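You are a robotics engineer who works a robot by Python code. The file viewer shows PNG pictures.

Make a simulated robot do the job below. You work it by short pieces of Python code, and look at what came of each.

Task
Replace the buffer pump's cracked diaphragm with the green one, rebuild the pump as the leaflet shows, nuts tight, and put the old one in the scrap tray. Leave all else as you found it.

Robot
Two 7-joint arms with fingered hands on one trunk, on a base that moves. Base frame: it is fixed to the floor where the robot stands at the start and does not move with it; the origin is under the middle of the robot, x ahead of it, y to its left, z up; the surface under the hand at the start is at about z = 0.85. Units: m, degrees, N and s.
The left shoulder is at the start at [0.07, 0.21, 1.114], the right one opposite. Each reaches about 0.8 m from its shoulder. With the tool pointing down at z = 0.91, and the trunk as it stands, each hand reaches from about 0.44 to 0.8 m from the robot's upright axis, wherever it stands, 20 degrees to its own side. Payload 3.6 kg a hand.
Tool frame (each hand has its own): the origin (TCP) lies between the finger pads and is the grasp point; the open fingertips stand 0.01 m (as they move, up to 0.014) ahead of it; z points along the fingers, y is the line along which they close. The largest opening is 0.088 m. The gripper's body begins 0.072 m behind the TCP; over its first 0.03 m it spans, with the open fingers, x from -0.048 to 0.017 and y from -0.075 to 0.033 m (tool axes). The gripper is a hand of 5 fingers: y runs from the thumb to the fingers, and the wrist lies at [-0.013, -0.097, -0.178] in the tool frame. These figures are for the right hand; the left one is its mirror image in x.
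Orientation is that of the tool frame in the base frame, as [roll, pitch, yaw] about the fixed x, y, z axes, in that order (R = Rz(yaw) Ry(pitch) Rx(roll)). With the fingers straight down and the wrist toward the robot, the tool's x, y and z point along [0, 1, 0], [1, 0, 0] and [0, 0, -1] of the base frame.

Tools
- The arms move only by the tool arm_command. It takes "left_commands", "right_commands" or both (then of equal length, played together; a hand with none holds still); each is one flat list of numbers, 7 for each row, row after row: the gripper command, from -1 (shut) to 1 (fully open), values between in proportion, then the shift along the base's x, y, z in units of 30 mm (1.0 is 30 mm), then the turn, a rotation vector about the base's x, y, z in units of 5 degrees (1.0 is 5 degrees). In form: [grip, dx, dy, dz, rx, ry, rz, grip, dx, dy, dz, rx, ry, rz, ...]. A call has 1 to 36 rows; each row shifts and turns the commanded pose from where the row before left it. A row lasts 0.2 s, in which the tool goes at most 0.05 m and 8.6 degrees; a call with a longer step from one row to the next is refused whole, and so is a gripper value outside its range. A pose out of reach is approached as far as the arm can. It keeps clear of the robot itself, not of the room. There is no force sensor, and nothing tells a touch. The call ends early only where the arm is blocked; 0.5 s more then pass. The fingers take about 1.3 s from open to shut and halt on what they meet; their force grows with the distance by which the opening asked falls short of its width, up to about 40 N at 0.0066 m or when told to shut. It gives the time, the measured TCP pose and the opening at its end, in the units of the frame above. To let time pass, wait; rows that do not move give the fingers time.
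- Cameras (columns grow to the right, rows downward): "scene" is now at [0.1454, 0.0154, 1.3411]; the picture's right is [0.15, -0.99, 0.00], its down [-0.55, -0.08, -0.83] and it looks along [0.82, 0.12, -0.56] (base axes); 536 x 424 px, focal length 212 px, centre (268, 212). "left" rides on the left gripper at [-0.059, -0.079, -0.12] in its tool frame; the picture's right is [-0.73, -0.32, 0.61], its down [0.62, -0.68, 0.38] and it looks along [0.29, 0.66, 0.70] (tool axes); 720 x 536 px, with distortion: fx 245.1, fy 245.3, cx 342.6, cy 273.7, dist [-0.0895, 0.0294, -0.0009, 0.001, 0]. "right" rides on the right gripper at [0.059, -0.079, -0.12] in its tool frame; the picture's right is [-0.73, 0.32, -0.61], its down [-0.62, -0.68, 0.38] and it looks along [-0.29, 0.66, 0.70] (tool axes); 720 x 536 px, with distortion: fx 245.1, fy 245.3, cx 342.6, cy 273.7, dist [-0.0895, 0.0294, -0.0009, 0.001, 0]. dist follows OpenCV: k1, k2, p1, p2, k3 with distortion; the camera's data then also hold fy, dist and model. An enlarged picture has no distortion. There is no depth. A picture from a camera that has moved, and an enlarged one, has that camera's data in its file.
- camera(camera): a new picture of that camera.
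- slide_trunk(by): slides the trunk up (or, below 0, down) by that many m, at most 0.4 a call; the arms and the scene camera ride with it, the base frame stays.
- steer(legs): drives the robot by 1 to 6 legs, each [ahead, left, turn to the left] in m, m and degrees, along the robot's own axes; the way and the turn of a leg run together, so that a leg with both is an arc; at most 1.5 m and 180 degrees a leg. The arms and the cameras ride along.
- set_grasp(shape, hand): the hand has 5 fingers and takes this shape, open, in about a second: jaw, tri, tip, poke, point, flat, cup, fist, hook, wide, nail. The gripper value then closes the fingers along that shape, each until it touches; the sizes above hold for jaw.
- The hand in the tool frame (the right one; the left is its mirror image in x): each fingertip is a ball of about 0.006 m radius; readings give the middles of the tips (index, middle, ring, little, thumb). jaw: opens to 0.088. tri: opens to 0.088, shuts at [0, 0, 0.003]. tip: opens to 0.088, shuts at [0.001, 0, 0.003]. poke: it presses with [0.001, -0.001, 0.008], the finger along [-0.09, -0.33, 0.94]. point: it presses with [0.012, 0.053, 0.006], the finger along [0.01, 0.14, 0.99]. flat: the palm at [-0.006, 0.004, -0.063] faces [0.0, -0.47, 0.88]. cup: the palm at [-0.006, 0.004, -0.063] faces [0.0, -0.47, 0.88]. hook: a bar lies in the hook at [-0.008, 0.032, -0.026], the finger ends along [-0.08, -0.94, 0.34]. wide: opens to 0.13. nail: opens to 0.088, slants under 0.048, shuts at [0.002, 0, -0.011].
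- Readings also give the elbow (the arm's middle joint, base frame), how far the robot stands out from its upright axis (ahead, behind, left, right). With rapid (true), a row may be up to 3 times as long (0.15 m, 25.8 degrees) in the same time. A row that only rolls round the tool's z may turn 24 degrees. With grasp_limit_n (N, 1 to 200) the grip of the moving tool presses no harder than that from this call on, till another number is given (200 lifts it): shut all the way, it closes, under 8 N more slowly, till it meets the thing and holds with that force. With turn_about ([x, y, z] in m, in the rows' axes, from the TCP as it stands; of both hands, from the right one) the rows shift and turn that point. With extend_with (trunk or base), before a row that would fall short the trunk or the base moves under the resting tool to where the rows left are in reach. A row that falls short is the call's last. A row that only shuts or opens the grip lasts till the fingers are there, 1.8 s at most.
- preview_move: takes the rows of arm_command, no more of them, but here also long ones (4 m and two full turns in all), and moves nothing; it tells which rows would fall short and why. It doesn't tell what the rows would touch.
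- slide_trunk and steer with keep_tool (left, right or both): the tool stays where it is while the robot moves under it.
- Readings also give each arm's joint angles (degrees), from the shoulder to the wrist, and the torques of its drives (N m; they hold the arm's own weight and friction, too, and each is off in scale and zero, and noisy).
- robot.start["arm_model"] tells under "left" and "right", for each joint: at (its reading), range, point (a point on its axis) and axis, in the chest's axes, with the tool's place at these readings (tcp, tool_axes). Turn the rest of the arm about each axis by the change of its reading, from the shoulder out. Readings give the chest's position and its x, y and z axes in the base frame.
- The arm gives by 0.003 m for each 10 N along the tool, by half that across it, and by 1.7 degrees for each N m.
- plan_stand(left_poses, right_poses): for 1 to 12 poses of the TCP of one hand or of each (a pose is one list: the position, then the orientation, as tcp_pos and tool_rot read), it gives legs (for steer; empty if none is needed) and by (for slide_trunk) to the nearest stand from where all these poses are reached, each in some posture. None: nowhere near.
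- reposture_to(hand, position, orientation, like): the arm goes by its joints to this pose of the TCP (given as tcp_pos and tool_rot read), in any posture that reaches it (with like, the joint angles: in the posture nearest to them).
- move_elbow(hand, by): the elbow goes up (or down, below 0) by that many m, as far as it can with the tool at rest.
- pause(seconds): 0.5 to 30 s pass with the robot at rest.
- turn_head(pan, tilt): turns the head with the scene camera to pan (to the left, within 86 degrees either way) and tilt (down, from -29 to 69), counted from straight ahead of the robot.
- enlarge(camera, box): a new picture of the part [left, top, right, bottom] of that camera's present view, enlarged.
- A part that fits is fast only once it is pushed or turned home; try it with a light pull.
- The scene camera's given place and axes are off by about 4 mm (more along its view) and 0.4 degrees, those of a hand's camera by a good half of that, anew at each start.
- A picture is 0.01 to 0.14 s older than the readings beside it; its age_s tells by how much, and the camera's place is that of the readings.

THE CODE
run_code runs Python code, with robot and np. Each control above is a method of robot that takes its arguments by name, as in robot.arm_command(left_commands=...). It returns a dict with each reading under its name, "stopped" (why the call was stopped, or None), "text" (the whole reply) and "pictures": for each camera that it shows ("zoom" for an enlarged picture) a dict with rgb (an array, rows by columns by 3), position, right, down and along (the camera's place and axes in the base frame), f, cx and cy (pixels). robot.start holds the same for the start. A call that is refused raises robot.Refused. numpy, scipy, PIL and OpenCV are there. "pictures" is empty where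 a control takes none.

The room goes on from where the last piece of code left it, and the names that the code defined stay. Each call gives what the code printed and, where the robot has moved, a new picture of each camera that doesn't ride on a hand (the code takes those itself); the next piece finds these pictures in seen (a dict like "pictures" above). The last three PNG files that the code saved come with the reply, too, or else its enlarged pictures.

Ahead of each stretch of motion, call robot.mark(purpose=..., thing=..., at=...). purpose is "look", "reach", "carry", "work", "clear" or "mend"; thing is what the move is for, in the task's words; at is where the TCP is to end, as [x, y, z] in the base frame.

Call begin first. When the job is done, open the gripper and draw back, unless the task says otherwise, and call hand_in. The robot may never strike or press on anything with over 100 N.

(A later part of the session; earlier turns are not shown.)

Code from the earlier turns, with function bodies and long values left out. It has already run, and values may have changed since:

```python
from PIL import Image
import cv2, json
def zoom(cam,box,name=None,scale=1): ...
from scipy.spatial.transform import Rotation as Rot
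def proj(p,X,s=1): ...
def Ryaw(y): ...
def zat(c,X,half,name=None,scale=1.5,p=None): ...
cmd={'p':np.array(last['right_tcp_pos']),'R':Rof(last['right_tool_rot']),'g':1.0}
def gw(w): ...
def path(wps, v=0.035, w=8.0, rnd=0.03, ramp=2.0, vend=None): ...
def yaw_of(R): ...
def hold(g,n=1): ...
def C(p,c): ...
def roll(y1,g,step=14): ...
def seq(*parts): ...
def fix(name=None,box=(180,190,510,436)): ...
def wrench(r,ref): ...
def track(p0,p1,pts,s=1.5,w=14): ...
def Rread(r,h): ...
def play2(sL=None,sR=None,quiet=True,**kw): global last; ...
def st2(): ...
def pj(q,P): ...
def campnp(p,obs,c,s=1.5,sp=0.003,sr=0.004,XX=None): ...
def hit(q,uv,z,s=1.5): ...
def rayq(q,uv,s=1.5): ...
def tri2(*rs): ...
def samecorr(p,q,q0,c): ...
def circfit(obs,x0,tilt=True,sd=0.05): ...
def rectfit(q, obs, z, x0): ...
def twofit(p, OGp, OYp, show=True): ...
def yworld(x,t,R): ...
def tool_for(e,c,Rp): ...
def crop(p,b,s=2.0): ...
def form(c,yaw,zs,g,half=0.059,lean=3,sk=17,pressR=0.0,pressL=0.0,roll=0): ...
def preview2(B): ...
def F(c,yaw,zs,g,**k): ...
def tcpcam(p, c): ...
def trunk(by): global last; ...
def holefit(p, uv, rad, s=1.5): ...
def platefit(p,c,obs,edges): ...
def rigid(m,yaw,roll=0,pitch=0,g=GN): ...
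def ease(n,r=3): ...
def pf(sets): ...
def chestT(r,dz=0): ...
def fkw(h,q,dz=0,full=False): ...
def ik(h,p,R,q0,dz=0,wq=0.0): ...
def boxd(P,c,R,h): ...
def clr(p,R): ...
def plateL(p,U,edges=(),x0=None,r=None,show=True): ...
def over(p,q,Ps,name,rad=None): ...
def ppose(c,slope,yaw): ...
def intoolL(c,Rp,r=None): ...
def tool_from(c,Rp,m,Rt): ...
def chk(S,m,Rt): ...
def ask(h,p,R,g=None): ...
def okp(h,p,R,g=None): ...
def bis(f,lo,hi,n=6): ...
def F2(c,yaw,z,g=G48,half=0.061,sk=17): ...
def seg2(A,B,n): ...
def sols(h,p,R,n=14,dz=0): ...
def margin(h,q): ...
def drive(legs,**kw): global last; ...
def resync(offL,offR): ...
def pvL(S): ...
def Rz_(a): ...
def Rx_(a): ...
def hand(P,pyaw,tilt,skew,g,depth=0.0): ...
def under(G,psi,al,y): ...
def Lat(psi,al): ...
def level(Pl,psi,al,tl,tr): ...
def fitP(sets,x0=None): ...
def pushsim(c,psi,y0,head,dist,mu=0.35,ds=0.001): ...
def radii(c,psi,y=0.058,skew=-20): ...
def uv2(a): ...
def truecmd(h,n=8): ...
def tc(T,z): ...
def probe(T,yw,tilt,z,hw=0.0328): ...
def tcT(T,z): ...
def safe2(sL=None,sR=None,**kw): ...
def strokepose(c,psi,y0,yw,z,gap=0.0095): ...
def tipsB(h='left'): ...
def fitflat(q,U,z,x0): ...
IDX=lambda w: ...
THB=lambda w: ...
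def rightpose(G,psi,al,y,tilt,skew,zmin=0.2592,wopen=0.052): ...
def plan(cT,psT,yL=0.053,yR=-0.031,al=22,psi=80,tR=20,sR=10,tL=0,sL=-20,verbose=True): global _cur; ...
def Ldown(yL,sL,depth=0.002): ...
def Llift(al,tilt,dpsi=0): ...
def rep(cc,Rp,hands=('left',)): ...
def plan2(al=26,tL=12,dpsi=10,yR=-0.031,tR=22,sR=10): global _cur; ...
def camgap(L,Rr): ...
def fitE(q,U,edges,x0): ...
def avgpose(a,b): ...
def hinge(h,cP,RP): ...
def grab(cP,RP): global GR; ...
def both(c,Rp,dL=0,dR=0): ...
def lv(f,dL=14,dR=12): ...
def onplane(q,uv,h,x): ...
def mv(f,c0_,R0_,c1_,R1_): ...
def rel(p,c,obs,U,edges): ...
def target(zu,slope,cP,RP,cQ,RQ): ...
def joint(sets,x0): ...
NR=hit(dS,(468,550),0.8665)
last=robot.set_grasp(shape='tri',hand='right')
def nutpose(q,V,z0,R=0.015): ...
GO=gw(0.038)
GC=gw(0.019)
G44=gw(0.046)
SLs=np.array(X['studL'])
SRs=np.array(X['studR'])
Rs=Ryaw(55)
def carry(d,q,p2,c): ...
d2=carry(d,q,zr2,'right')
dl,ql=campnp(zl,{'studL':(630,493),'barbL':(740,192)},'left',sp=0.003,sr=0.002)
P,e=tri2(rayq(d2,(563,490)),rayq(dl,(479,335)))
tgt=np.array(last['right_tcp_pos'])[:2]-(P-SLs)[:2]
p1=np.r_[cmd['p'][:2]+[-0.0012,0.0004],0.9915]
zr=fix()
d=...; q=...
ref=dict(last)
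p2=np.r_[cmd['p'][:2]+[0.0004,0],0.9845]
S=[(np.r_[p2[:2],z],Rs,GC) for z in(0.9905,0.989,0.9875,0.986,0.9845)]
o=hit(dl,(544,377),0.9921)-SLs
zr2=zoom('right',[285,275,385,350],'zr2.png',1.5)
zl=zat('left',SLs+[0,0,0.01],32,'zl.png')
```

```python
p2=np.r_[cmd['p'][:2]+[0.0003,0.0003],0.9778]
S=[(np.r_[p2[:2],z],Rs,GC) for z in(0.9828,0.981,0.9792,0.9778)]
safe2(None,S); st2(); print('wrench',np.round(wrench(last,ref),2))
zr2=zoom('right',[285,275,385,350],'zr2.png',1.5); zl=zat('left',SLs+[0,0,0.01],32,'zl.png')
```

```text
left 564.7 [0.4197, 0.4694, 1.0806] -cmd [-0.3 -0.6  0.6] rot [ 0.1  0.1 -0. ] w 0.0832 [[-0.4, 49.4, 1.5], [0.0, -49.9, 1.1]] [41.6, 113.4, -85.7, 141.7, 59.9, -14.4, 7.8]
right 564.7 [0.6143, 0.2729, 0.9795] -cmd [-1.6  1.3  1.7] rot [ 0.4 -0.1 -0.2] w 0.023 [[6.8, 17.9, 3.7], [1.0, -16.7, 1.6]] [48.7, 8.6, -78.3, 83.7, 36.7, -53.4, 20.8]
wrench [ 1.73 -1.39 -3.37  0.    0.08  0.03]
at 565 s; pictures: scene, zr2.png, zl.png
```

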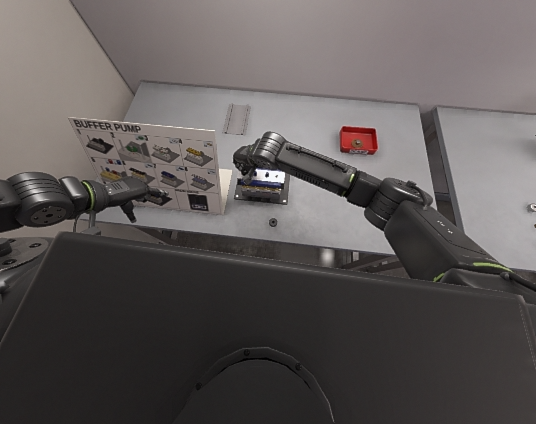

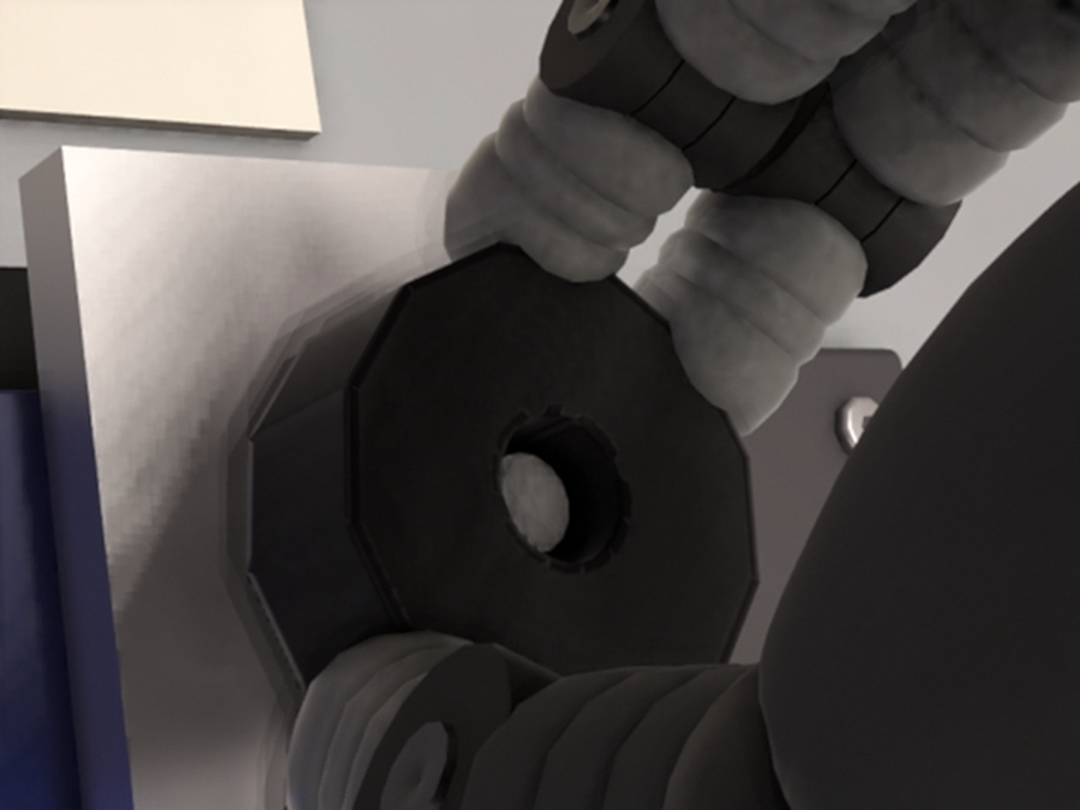

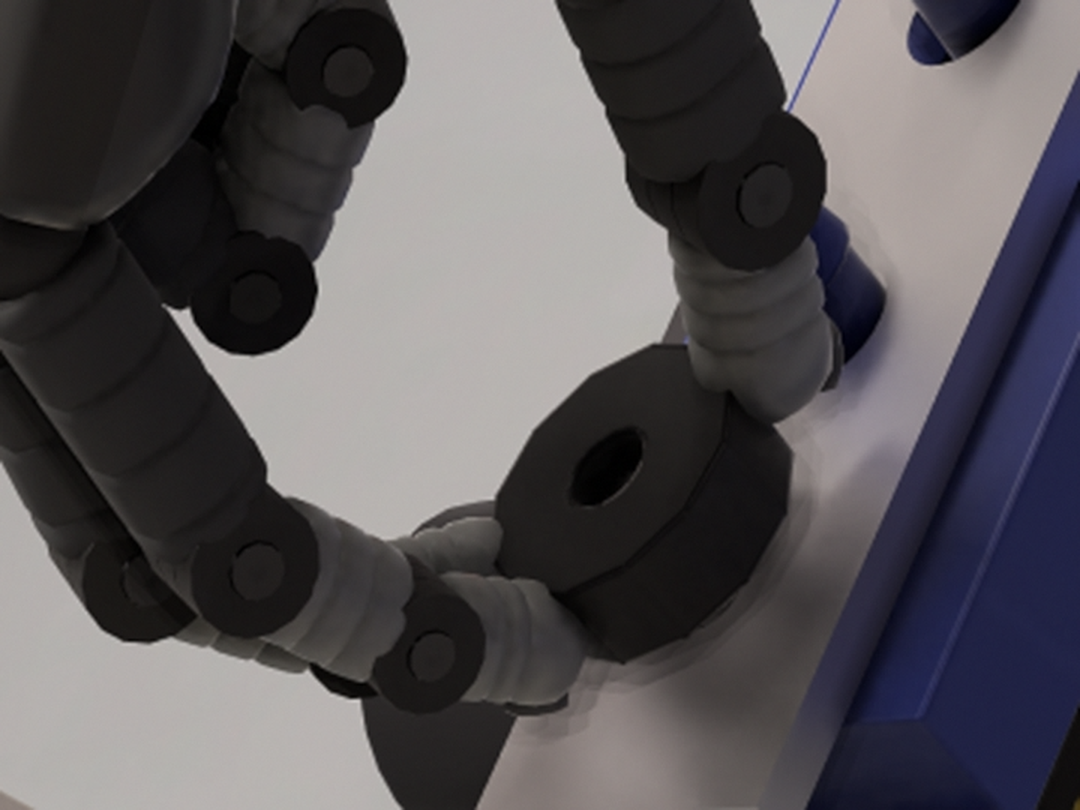

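```python
def rollz(y1,g,step,z1=None):
    S=roll(y1,g,step); z0=cmd['p'][2]
    if z1 is not None: S=[(np.r_[p[:2],z0+(z1-z0)*(i+1)/len(S)],R,g_) for i,(p,R,g_) in enumerate(S)]
    return S
def tstroke(c,z,y0,y1,gc=None,step=18,dz=0.0003,**kw):
    gc=GC if gc is None else gc
    S=seq(lambda:hold(GO),lambda:[(np.r_[c,z],R,g) for p,R,g in roll(y0,GO,22)],lambda:hold(gc),lambda:rollz(y1,gc,step,z-dz))
    return safe2(None,S,**kw)
cL=np.array([0.6155,0.2718])
robot.mark(purpose='work',thing='nut',at=[0.6155,0.2718,0.9745])
S=[(np.r_[cL,p[2]],R,g) for p,R,g in rollz(-35,GC,15,0.9778)]
safe2(None,S); st2(); print('wrench',np.round(wrench(last,ref),2))
zr2=zoom('right',[285,275,385,350],'zr2.png',1.5); zs=zat('scene',np.array([0.6,0.3,1.03]),50,'zs.png')
```

```text
left 566.9 [0.4202, 0.4698, 1.0811] -cmd [ 0.2 -0.2  1.1] rot [ 0.1  0.1 -0. ] w 0.0832 [[-0.4, 49.4, 1.5], [0.0, -49.9, 1.1]] [42.3, 113.2, -86.3, 141.9, 58.9, -14.7, 8.6]
right 566.9 [0.6149, 0.272, 0.9771] -cmd [-0.6  0.2 -0.7] rot [ 0.1 -0.3 -0.2] w 0.0245 [[7.5, 16.2, 2.2], [2.7, -17.1, 2.7]] [78.7, -22.1, -125.4, 62.9, 63.3, -80.9, 134.2]
wrench [ 2.41 -7.2   0.23 -0.18  0.27 -0.2 ]
at 567 s; pictures: scene, zr2.png, zs.png
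```

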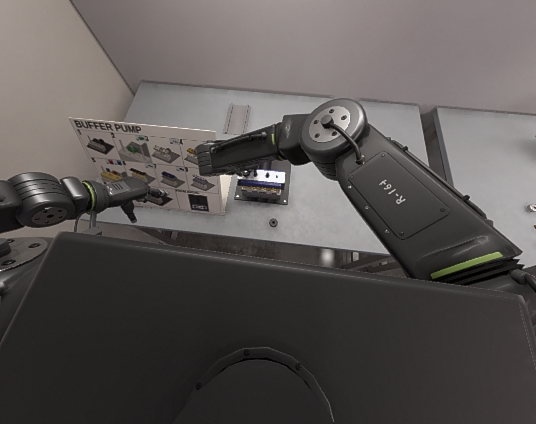

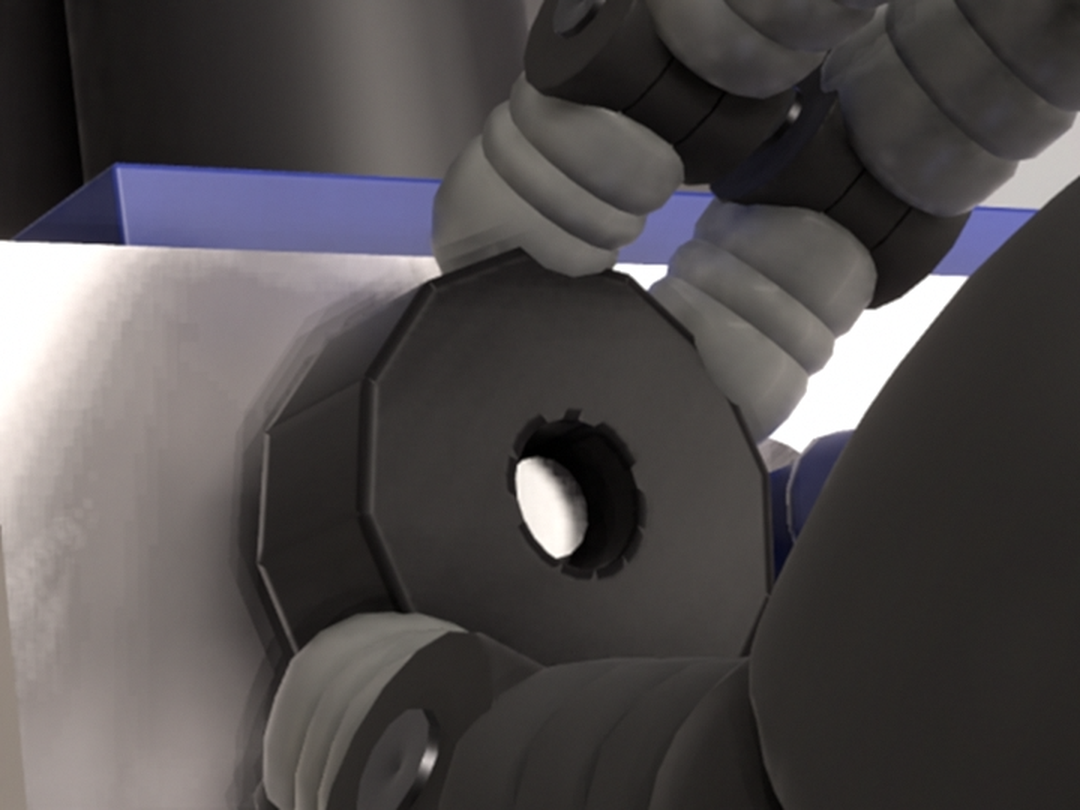

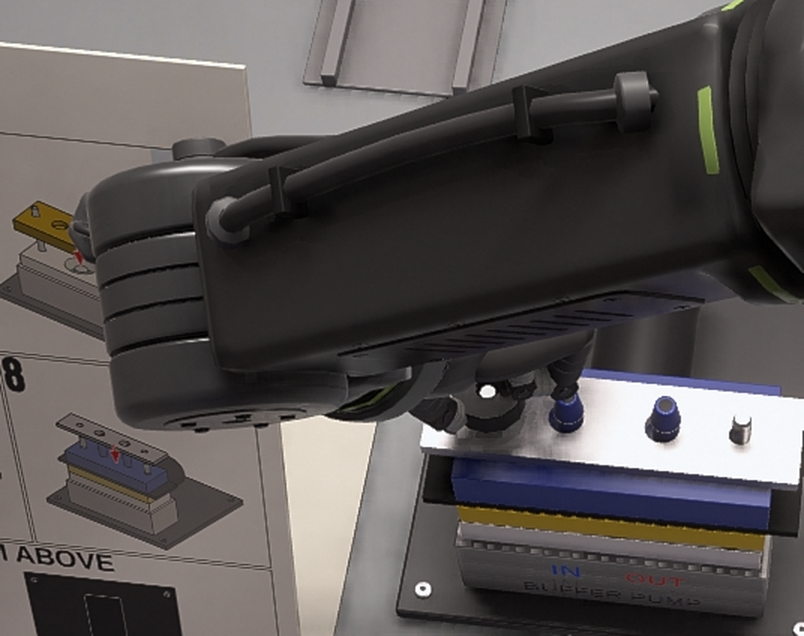

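```python
q=np.array([51,46,-88,111,17,-59,71.])
for y in(-14,-30,-50,-30,0,20,40,55):
    q,e=ik('left',np.r_[cL,0.977],Ryaw(y),q,wq=0.004); print('L',y,np.round(q),round(e,2),np.round(fkw('left',q,full=True)[2][3],2))
q=np.array([48.7,8.6,-78.3,83.7,36.7,-53.4,20.8])
for y in(55,30,10,-5,-20):
    q,e=ik('right',np.r_[cL,0.977],Ryaw(y),q,wq=0.004); print('R at left stud',y,np.round(q),round(e,2),np.round(fkw('right',q,full=True)[2][3],2))
q=np.array([48.7,8.6,-78.3,83.7,36.7,-53.4,20.8])
for y in(50,30,10,-10,-25,-40):
    q,e=ik('right',np.r_[SRs[:2],0.977],Ryaw(y),q,wq=0.004); print('R at right stud',y,np.round(q),round(e,2),np.round(fkw('right',q,full=True)[2][3],2))
print(last['right_elbow'],last['left_elbow'])
```

```text
L -14 [ 54.  47. -90. 112.  21. -58.  70.] 0.0 [0.4  0.56 1.24]
L -30 [ 57.  49. -93. 110.  29. -45.  52.] 0.0 [0.4  0.57 1.26]
L -50 [ 62.  50. -97. 105.  52. -32.  19.] 0.0 [0.41 0.57 1.27]
L -30 [ 52.  49. -86. 110.  30. -47.  48.] 0.0 [0.39 0.57 1.24]
L 0 [ 60.  43. -98. 112.  18. -68.  89.] 0.0 [0.43 0.54 1.25]
L 20 [  82.   29. -126.  110.   31.  -74.  126.] 0.0 [0.49 0.49 1.33]
L 40 [  91.   16. -136.  105.   49.  -75.  148.] 0.01 [0.52 0.42 1.36]
L 55 [  93.   10. -139.  100.   63.  -75.  157.] 0.01 [0.52 0.39 1.37]
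R at left stud 55 [ 50.   9. -81.  83.  38. -52.  22.] 0.0 [ 0.46 -0.08  1.19]
R at left stud 30 [ 53.   6. -88.  85.  22. -63.  60.] 0.0 [ 0.47 -0.07  1.2 ]
R at left stud 10 [  70.   -2. -110.   83.   31.  -69.   97.] 0.0 [ 0.5  -0.03  1.27]
R at left stud -5 [  78.  -10. -121.   78.   44.  -72.  116.] 0.0 [0.51 0.02 1.3 ]
R at left stud -20 [  80.  -17. -125.   71.   55.  -75.  127.] 0.01 [0.5  0.05 1.31]
R at right stud 50 [ 48.  26. -78.  97.  38. -52.  24.] 0.0 [ 0.44 -0.17  1.19]
R at right stud 30 [ 49.  24. -82. 100.  23. -61.  53.] 0.0 [ 0.44 -0.16  1.19]
R at right stud 10 [  68.   18. -107.   99.   24.  -69.   93.] 0.0 [ 0.49 -0.13  1.26]
R at right stud -10 [  84.    4. -126.   95.   41.  -71.  125.] 0.0 [ 0.52 -0.06  1.33]
R at right stud -25 [  88.   -4. -132.   90.   55.  -73.  139.] 0.0 [ 0.52 -0.02  1.35]
R at right stud -40 [  89.  -10. -135.   84.   68.  -74.  147.] 0.0 [0.52 0.01 1.36]
[0.4851, 0.0711, 1.31] [0.1537, 0.6433, 1.4508]
at 567 s; pictures: none, as the robot has not moved
```

```python
nst=1
def zfor(n): return max(0.9738,0.9778-0.0003125*n)
for k in range(4):
    r=tstroke(cL,zfor(nst),60,-30); nst+=1
    print(nst,r['time'],np.round((np.array(r['right_tcp_pos'])-cmd['p'])*1000,1),r['right_grip_width'],np.round(np.array(r['right_fingertips'])[[0,1,4]]*1000,1).tolist(),r['right_joint angles'],r['right_joint torques'][4:])
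zr2=zoom('right',[285,275,385,350],'zr2.png',1.5)
```

```text
2 572.3 [-0.3  0.6  0.4] 0.0231 [[7.9, 16.7, 2.9], [-8.3, 16.1, 2.8], [-0.8, -17.7, 1.8]] [77.7, -19.4, -122.9, 66.1, 58.1, -80.6, 131.0] [-0.15, -1.18, -0.09]
3 577.6 [0.2 0.5 0.2] 0.0236 [[7.9, 16.2, 2.9], [-6.9, 17.0, 3.2], [-0.8, -17.7, 1.8]] [77.6, -19.3, -122.7, 66.2, 57.8, -80.8, 131.0] [-0.35, -0.86, -0.07]
4 582.8 [ 1.3  0.6 -0.4] 0.0221 [[7.9, 16.2, 2.9], [-6.9, 17.0, 3.2], [-0.8, -17.7, 1.8]] [76.8, -19.1, -121.9, 65.6, 57.0, -81.4, 130.1] [-0.46, -1.11, -0.11]
5 588.1 [ 0.5  0.2 -0.1] 0.0221 [[7.9, 16.2, 2.9], [-6.9, 17.0, 3.2], [0.9, -18.4, 1.9]] [77.7, -19.3, -122.8, 66.4, 58.0, -81.0, 131.2] [-0.27, -0.94, -0.08]
at 588 s; pictures: scene, zr2.png
```

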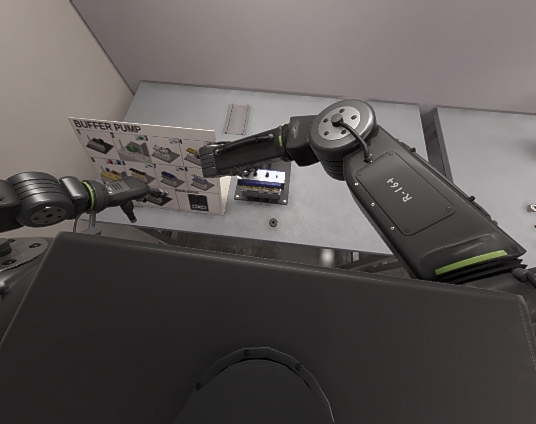

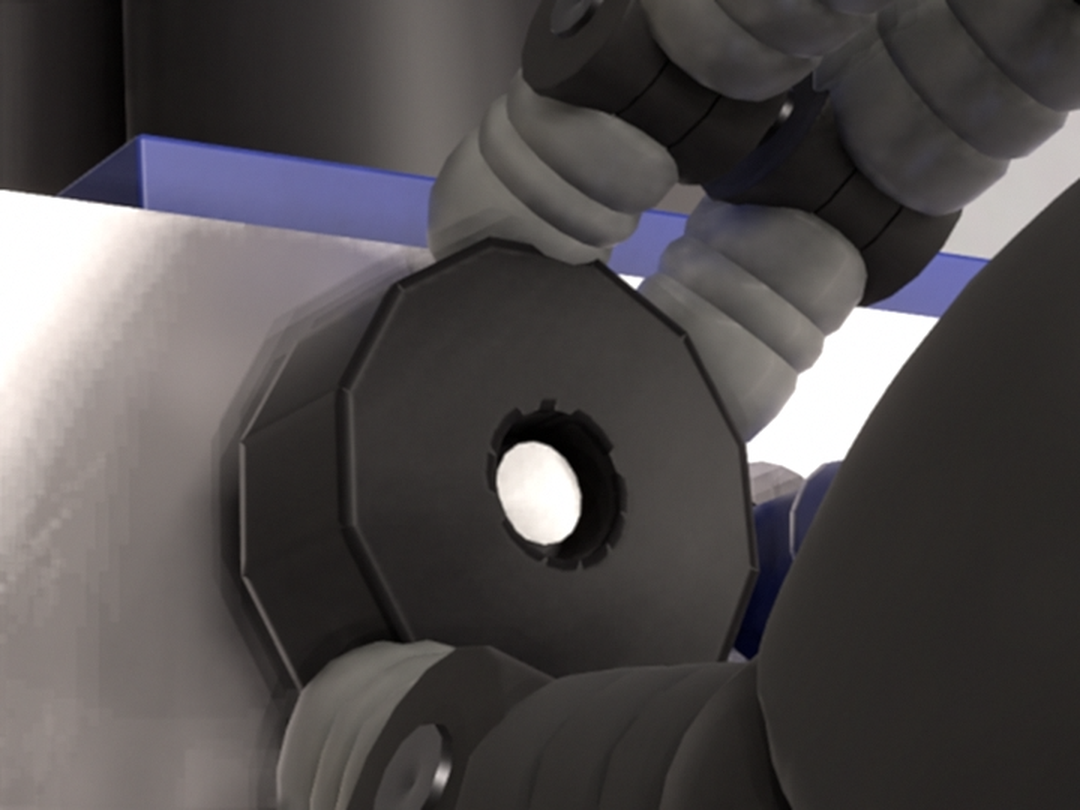

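```python
def show(r): print(nst,r['time'],np.round((np.array(r['right_tcp_pos'])-cmd['p'])*1000,1),np.round(np.degrees(Rot.from_matrix(Rread(r,'right')@cmd['R'].T).as_rotvec()),1),r['right_grip_width'],np.round(np.array(r['right_fingertips'])[[0,1,4]]*1000,1).tolist(),r['right_joint torques'][4:])
pics=[]
for k in range(6):
    r=tstroke(cL,zfor(nst),60,-30); nst+=1; show(r)
    pics.append(zoom('right',[295,285,375,345]))
    ft=np.array(r['right_fingertips'])
    if abs(ft[4,0])>0.003: break
def sheet(pics,name,cols=3):
    ims=[Image.fromarray(np.clip(255*(np.asarray(p['rgb'])/255.)**0.6,0,255).astype('uint8')).resize((480,360)) for p in pics]
    rows=(len(ims)+cols-1)//cols; im=Image.new('RGB',(480*cols,360*rows))
    for i,a in enumerate(ims): im.paste(a,(480*(i%cols),360*(i//cols)))
    im.save(name)
sheet(pics,'sheet.png')
```

```text
6 593.3 [0.2 0.  0.3] [ 0.1 -0.2 -0.2] 0.0237 [[7.2, 15.7, 3.3], [-7.5, 17.4, 3.0], [0.9, -18.4, 1.9]] [-0.35, -1.14, -0.07]
7 598.8 [0.2 0.6 3.5] [ 0.  -0.1 -0.4] 0.0223 [[7.7, 16.1, 3.0], [-7.6, 16.4, 3.6], [0.4, -18.6, 1.8]] [-0.58, -1.1, -0.02]
8 604.0 [0.  0.6 3.4] [ 0.3  0.1 -0.3] 0.0232 [[7.7, 16.1, 3.0], [-7.6, 17.3, 2.7], [0.4, -18.6, 1.8]] [-0.51, -0.96, -0.08]
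9 609.3 [-0.6  2.4  1.4] [ 0.3 -0.2 -0.3] 0.0226 [[7.7, 16.1, 3.0], [-8.0, 16.0, 2.6], [1.6, -17.6, 2.4]] [-0.24, -1.05, -0.11]
10 614.5 [-0.4  2.6  1.9] [ 0.3 -0.2 -0.3] 0.0219 [[8.3, 16.8, 2.8], [-6.5, 16.7, 3.6], [0.2, -17.8, 1.7]] [-0.56, -1.1, -0.03]
11 619.9 [-0.6  2.4  2.2] [ 0.2 -0.2 -0.3] 0.022 [[8.4, 15.8, 3.1], [-6.5, 16.7, 3.6], [0.2, -17.8, 1.7]] [-0.72, -0.97, 0.0]
at 620 s; pictures: scene, sheet.png
```

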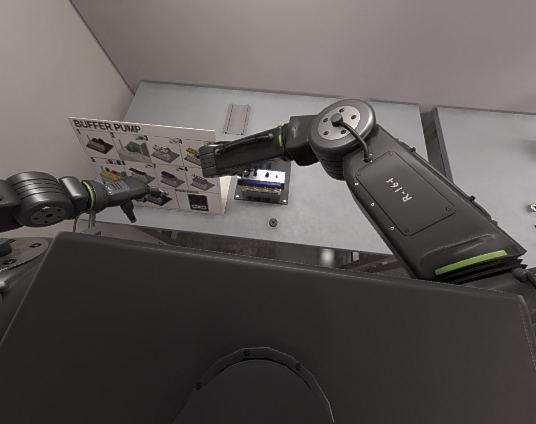

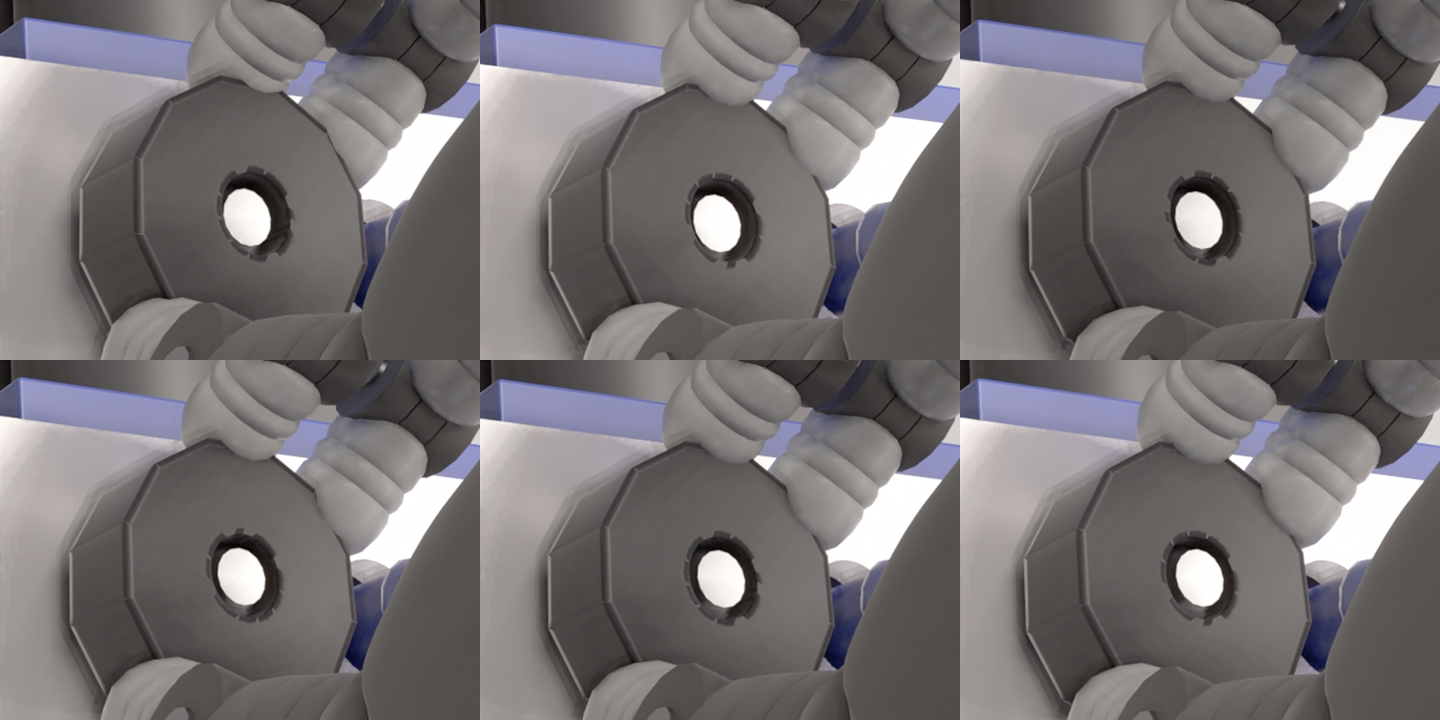

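```python
cmd['p']=truecmd('right',3)
pics=pics[-1:]
r=tstroke(cL,0.974,60,-30); nst+=1; show(r)
pics.append(zoom('right',[295,285,375,345])); sheet(pics,'sheet.png',2)
zl=zat('left',SLs+[0,0,0.0],32,'zl.png')
```

```text
right true-cmd mm [-0.2 -0.   3.2] rot [-0.61 -0.22 -0.23] reading-true [-0.4  2.4 -0.9]
Traceback (most recent call last):
  File "code338", line 3, in <module>
    r=tstroke(cL,0.974,60,-30); nst+=1; show(r)
  File "code334", line 8, in tstroke
    return safe2(None,S,**kw)
  File "code280", line 9, in safe2
    return play2(sL,sR,**kw)
  File "code99", line 8, in play2
    r=robot.arm_command(**a,**kw); last=r; LOG.append(r)
Refused: row 2 steps farther than a row can; nothing moved
at 620 s; pictures: scene
```

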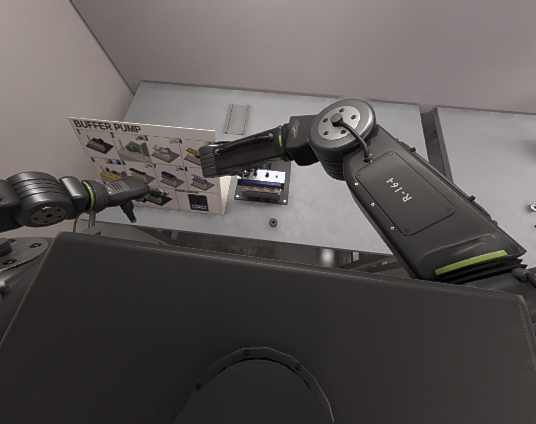

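```python
def tstroke(c,z,y0,y1,gc=None,step=18,dz=0.0003,**kw):
    gc=GC if gc is None else gc
    far=np.linalg.norm(np.r_[c,z]-cmd['p'])>0.0008
    S=seq(lambda:hold(GO)+([(np.r_[c,z],Ryaw(yaw_of(cmd['R'])+6),GO)] if far else []),lambda:[(np.r_[c,z],R,g) for p,R,g in roll(y0,GO,22)],lambda:hold(gc),lambda:rollz(y1,gc,step,z-dz))
    return safe2(None,S,**kw)
r=tstroke(cL,0.9742,60,-30); nst+=1; show(r)
pics.append(zoom('right',[295,285,375,345])); sheet(pics,'sheet.png',2)
zl=zat('left',SLs+[0,0,0.0],32,'zl.png')
```

```text
12 625.1 [-0.3  0.8  0.1] [ 0.3 -0.1  0. ] 0.0228 [[7.6, 16.6, 2.7], [-6.5, 16.7, 3.6], [0.2, -17.8, 1.7]] [-0.73, -1.14, -0.03]
at 625 s; pictures: scene, sheet.png, zl.png
```

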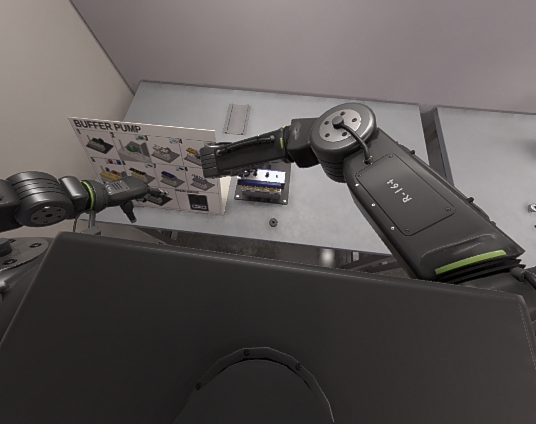

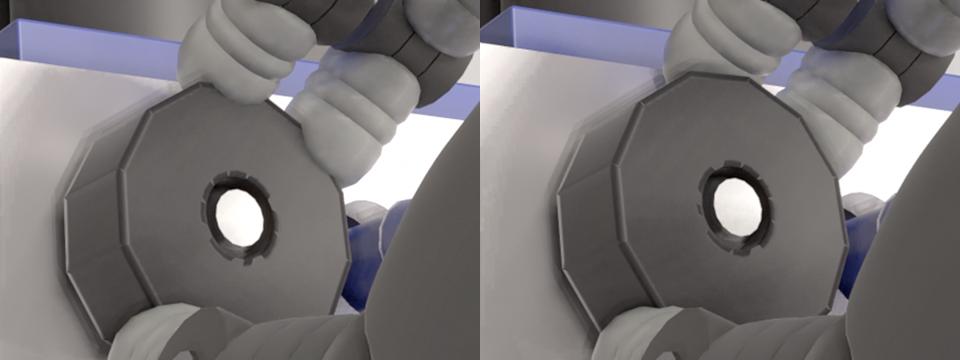

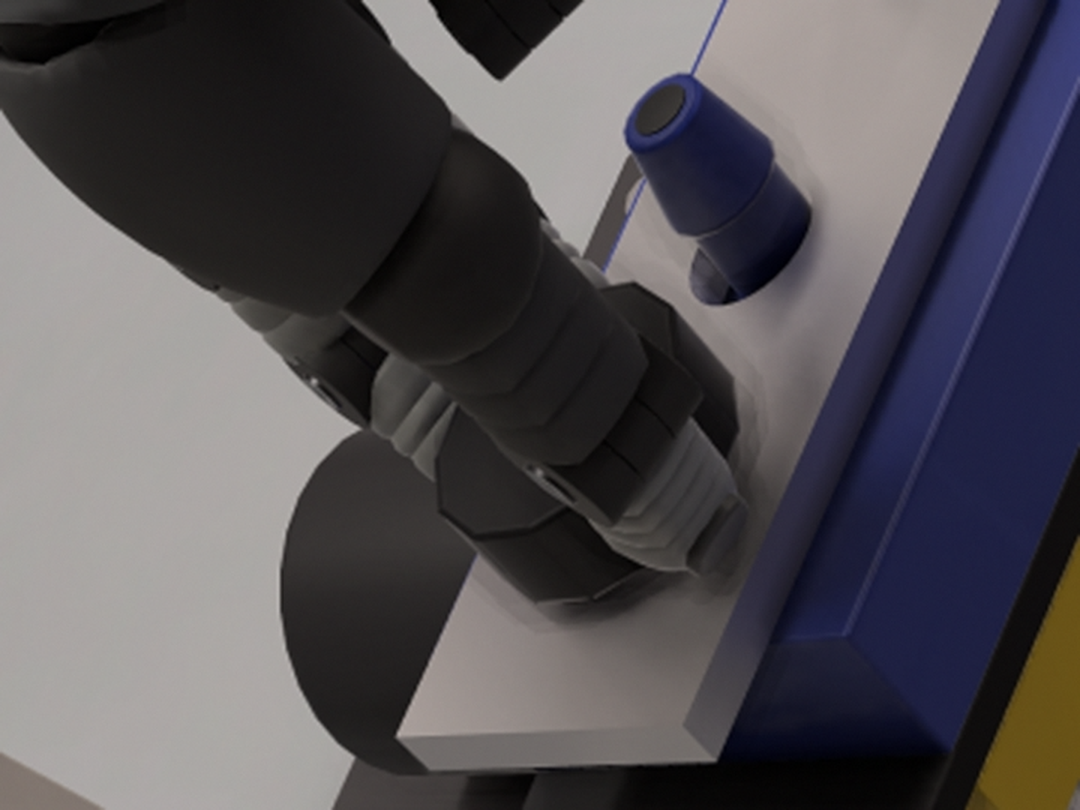

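```python
GC2=gw(0.012)
r=tstroke(cL,0.9739,60,-30,gc=GC2,step=14,dz=0.0002,grasp_limit_n=20); nst+=1; show(r)
pics=pics[-1:]+[zoom('right',[295,285,375,345])]; sheet(pics,'sheet.png',2)
```

```text
13 630.4 [-1.  -0.1 -0.7] [ 0.3 -0.3 -0. ] 0.0195 [[8.1, 16.2, 3.1], [-7.5, 14.7, 2.8], [-3.9, -16.3, 2.0]] [-0.86, -0.85, 0.12]
at 630 s; pictures: scene, sheet.png
```

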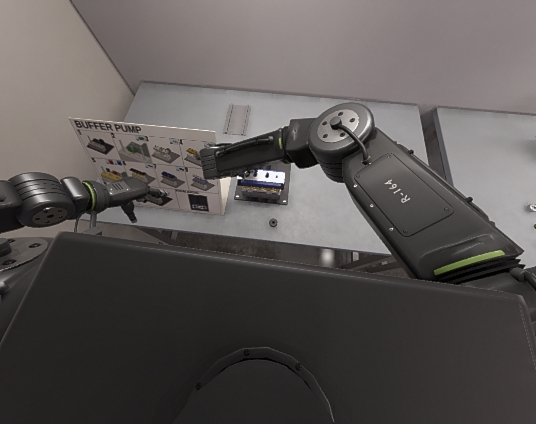

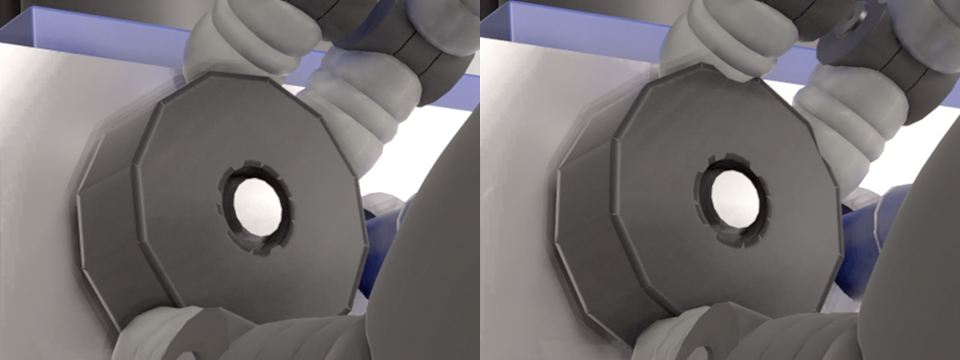

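```python
def topview(p,c,z=0.976,half=0.018,n=540,cam_='right'):
    q=C(p,cam_); g=np.linspace(half,-half,n); Yy,Xx=np.meshgrid(g,g)
    P=np.c_[c[0]+Xx.ravel(),c[1]+Yy.ravel(),np.full(n*n,z)]
    uv=np.array(proj(q,P)).reshape(n,n,2).astype('float32')
    im=cv2.remap(np.asarray(p['rgb']).astype('uint8'),uv[...,0],uv[...,1],cv2.INTER_CUBIC)
    return np.clip(255*(im/255.)**0.55,0,255).astype('uint8')
before=pics[-1]
r=tstroke(cL,0.9738,58,18,gc=gw(0.008),step=10,dz=0.0,grasp_limit_n=35); nst+=1; show(r)
after=zoom('right',[295,285,375,345])
Image.fromarray(np.hstack([topview(pics[0],cL),topview(before,cL),topview(after,cL)])).save('tv.png')
```

```text
14 635.2 [ 1.5 -0.1 -0.5] [0.4 0.1 0.1] 0.0199 [[1.9, 18.3, 3.3], [-8.1, 14.9, 1.6], [1.0, -17.4, 1.5]] [-0.79, 0.15, 0.16]
at 635 s; pictures: scene, tv.png
```

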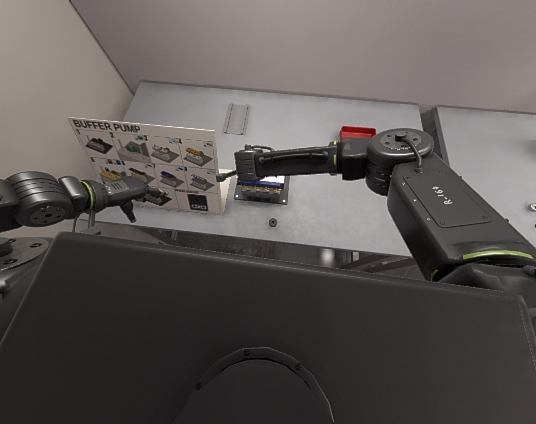

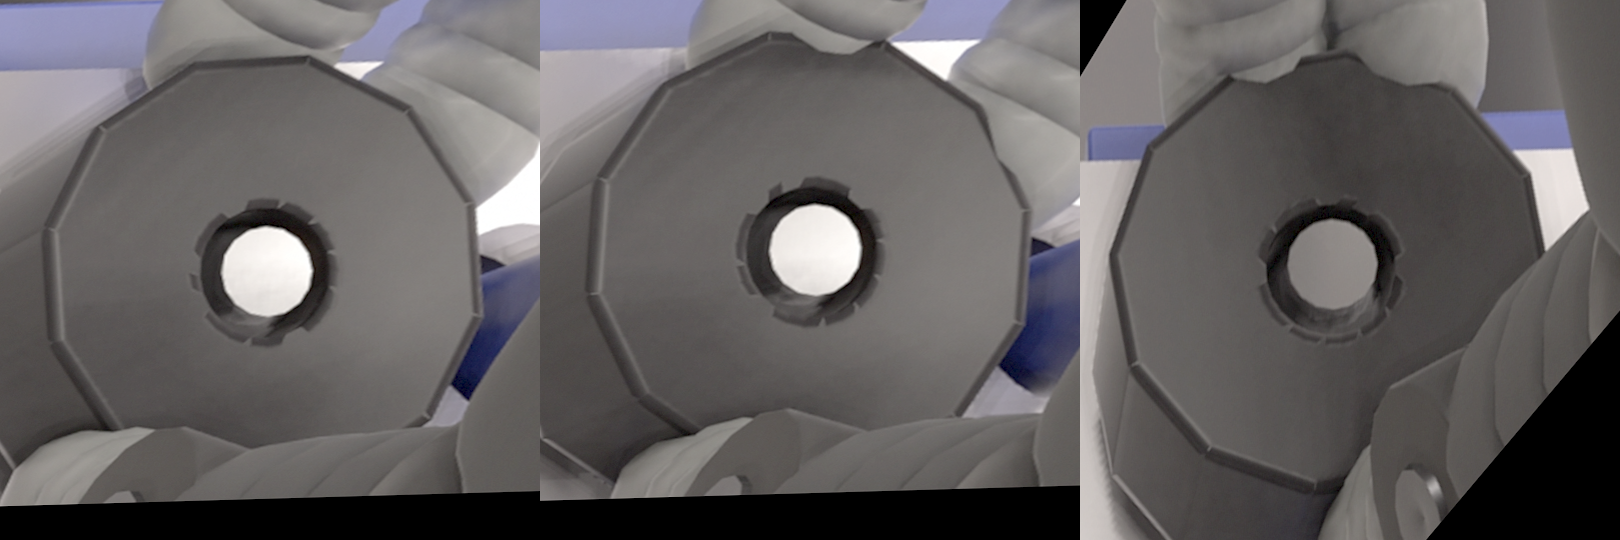

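```python
before=after
r=tstroke(cL,0.9737,58,8,gc=gw(0.008),step=11,dz=0.0,grasp_limit_n=35); nst+=1; show(r)
after=zoom('right',[285,275,385,350])
Image.fromarray(np.hstack([topview(before,cL),topview(after,cL)])).save('tv.png')
```

```text
15 639.8 [0.7 1.1 0.1] [0.6 0.1 0.3] 0.0174 [[7.2, 15.6, 2.8], [-5.0, 16.8, 3.4], [-8.0, -15.5, 0.5]] [-0.98, -1.19, 0.18]
at 640 s; pictures: scene, tv.png
```

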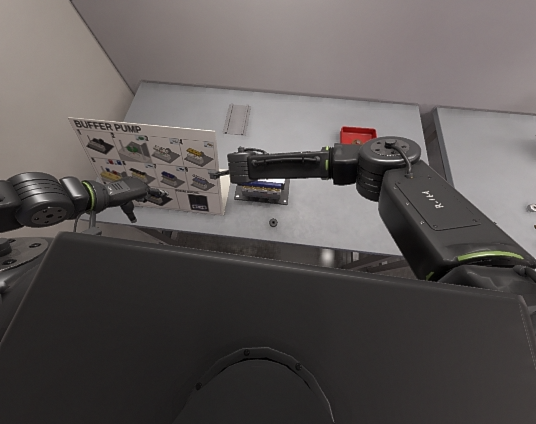

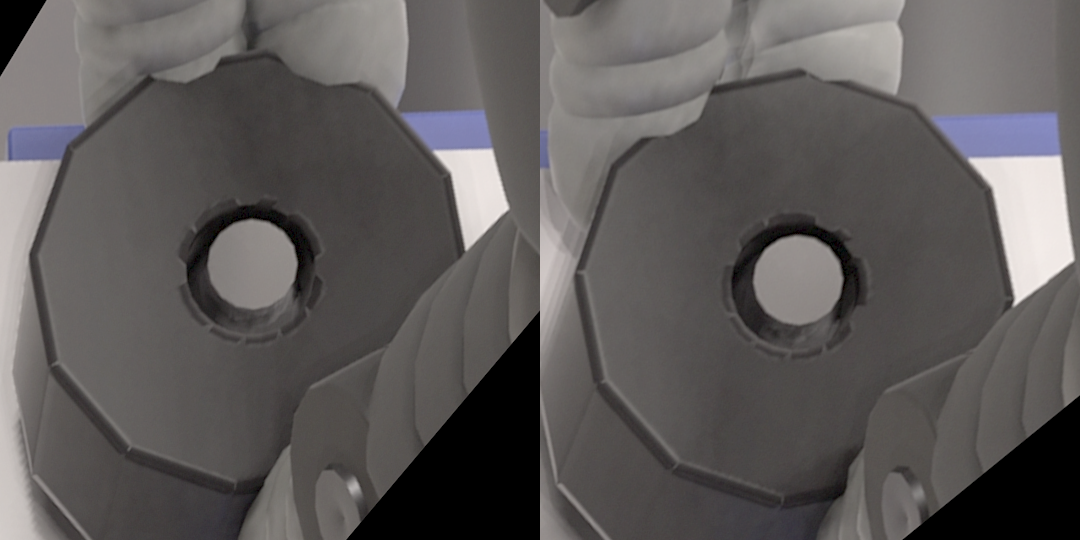

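```python
before=after
r=tstroke(cL,0.9735,55,20,gc=gw(0.008),step=9,dz=0.0,grasp_limit_n=38); nst+=1; show(r)
after=zoom('right',[285,275,385,350])
Image.fromarray(np.hstack([topview(before,cL),topview(after,cL)])).save('tv.png')
```

```text
16 644.2 [ 1.2 -2.1  0.4] [ 0.2 -0.2 -0.6] 0.0134 [[12.7, 13.5, 2.9], [-6.3, 14.9, 2.4], [-5.9, -14.5, 1.5]] [-0.28, 0.44, 0.0]
at 644 s; pictures: scene, tv.png
```

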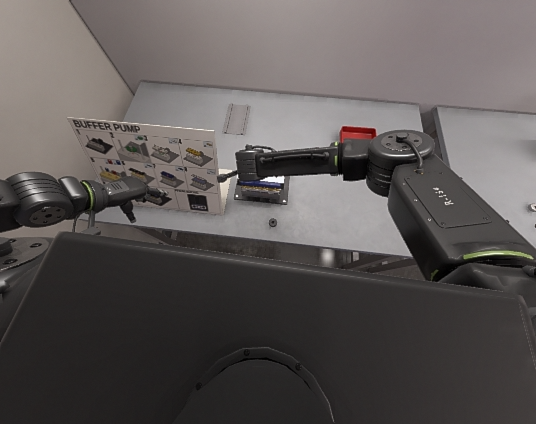

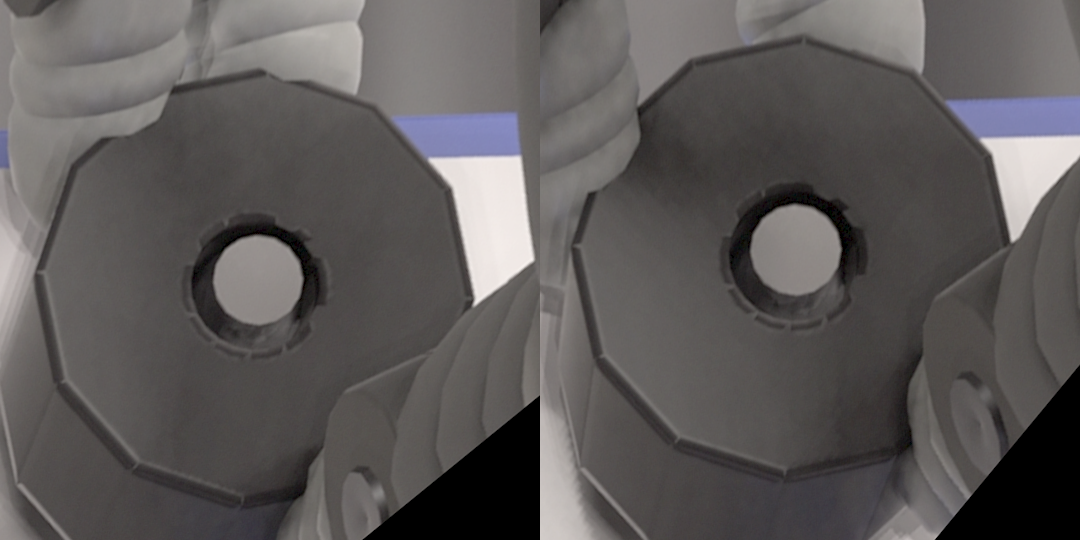

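```python
robot.mark(purpose='clear',thing='nut',at=[float(cL[0]),float(cL[1]),1.0])
play2(None,hold(G44),grasp_limit_n=12)
cmd['p']=truecmd('right',3)
pA=np.r_[NR[:2],0.915]
S=path([(np.r_[cL,1.012],cmd['R'],G44),(np.array([0.535,0.205,1.0]),Ryaw(26),G44),(pA,Ryaw(30),G44)],v=0.026,w=6,rnd=0.03)
robot.mark(purpose='reach',thing='nut',at=[float(x) for x in pA])
safe2(None,S); st2()
zr=zoom('right',[190,170,490,400],'zr.png',1.5); zl=zat('left',SLs+[0,0,-0.005],32,'zl.png')
```

```text
right true-cmd mm [ 0.2 -0.4  0.6] rot [ 0.51 -0.36  0.49] reading-true [-0.6 -0.3  0.4]
left 649.0 [0.419, 0.4697, 1.0806] -cmd [-1.  -0.3  0.6] rot [ 0.1  0.1 -0. ] w 0.0832 [[-0.4, 49.4, 1.5], [0.0, -49.9, 1.1]] [41.1, 113.5, -85.3, 141.7, 59.9, -14.2, 7.9]
right 649.0 [0.4922, 0.164, 0.9153] -cmd [-0.6  0.9  0.3] rot [ 0.3  0.1 -0.3] w 0.0463 [[7.8, 28.8, 4.6], [-0.2, -29.8, 2.4]] [61.2, 20.7, -120.1, 111.4, 5.9, -64.7, 94.9]
at 649 s; pictures: scene, zr.png, zl.png
```

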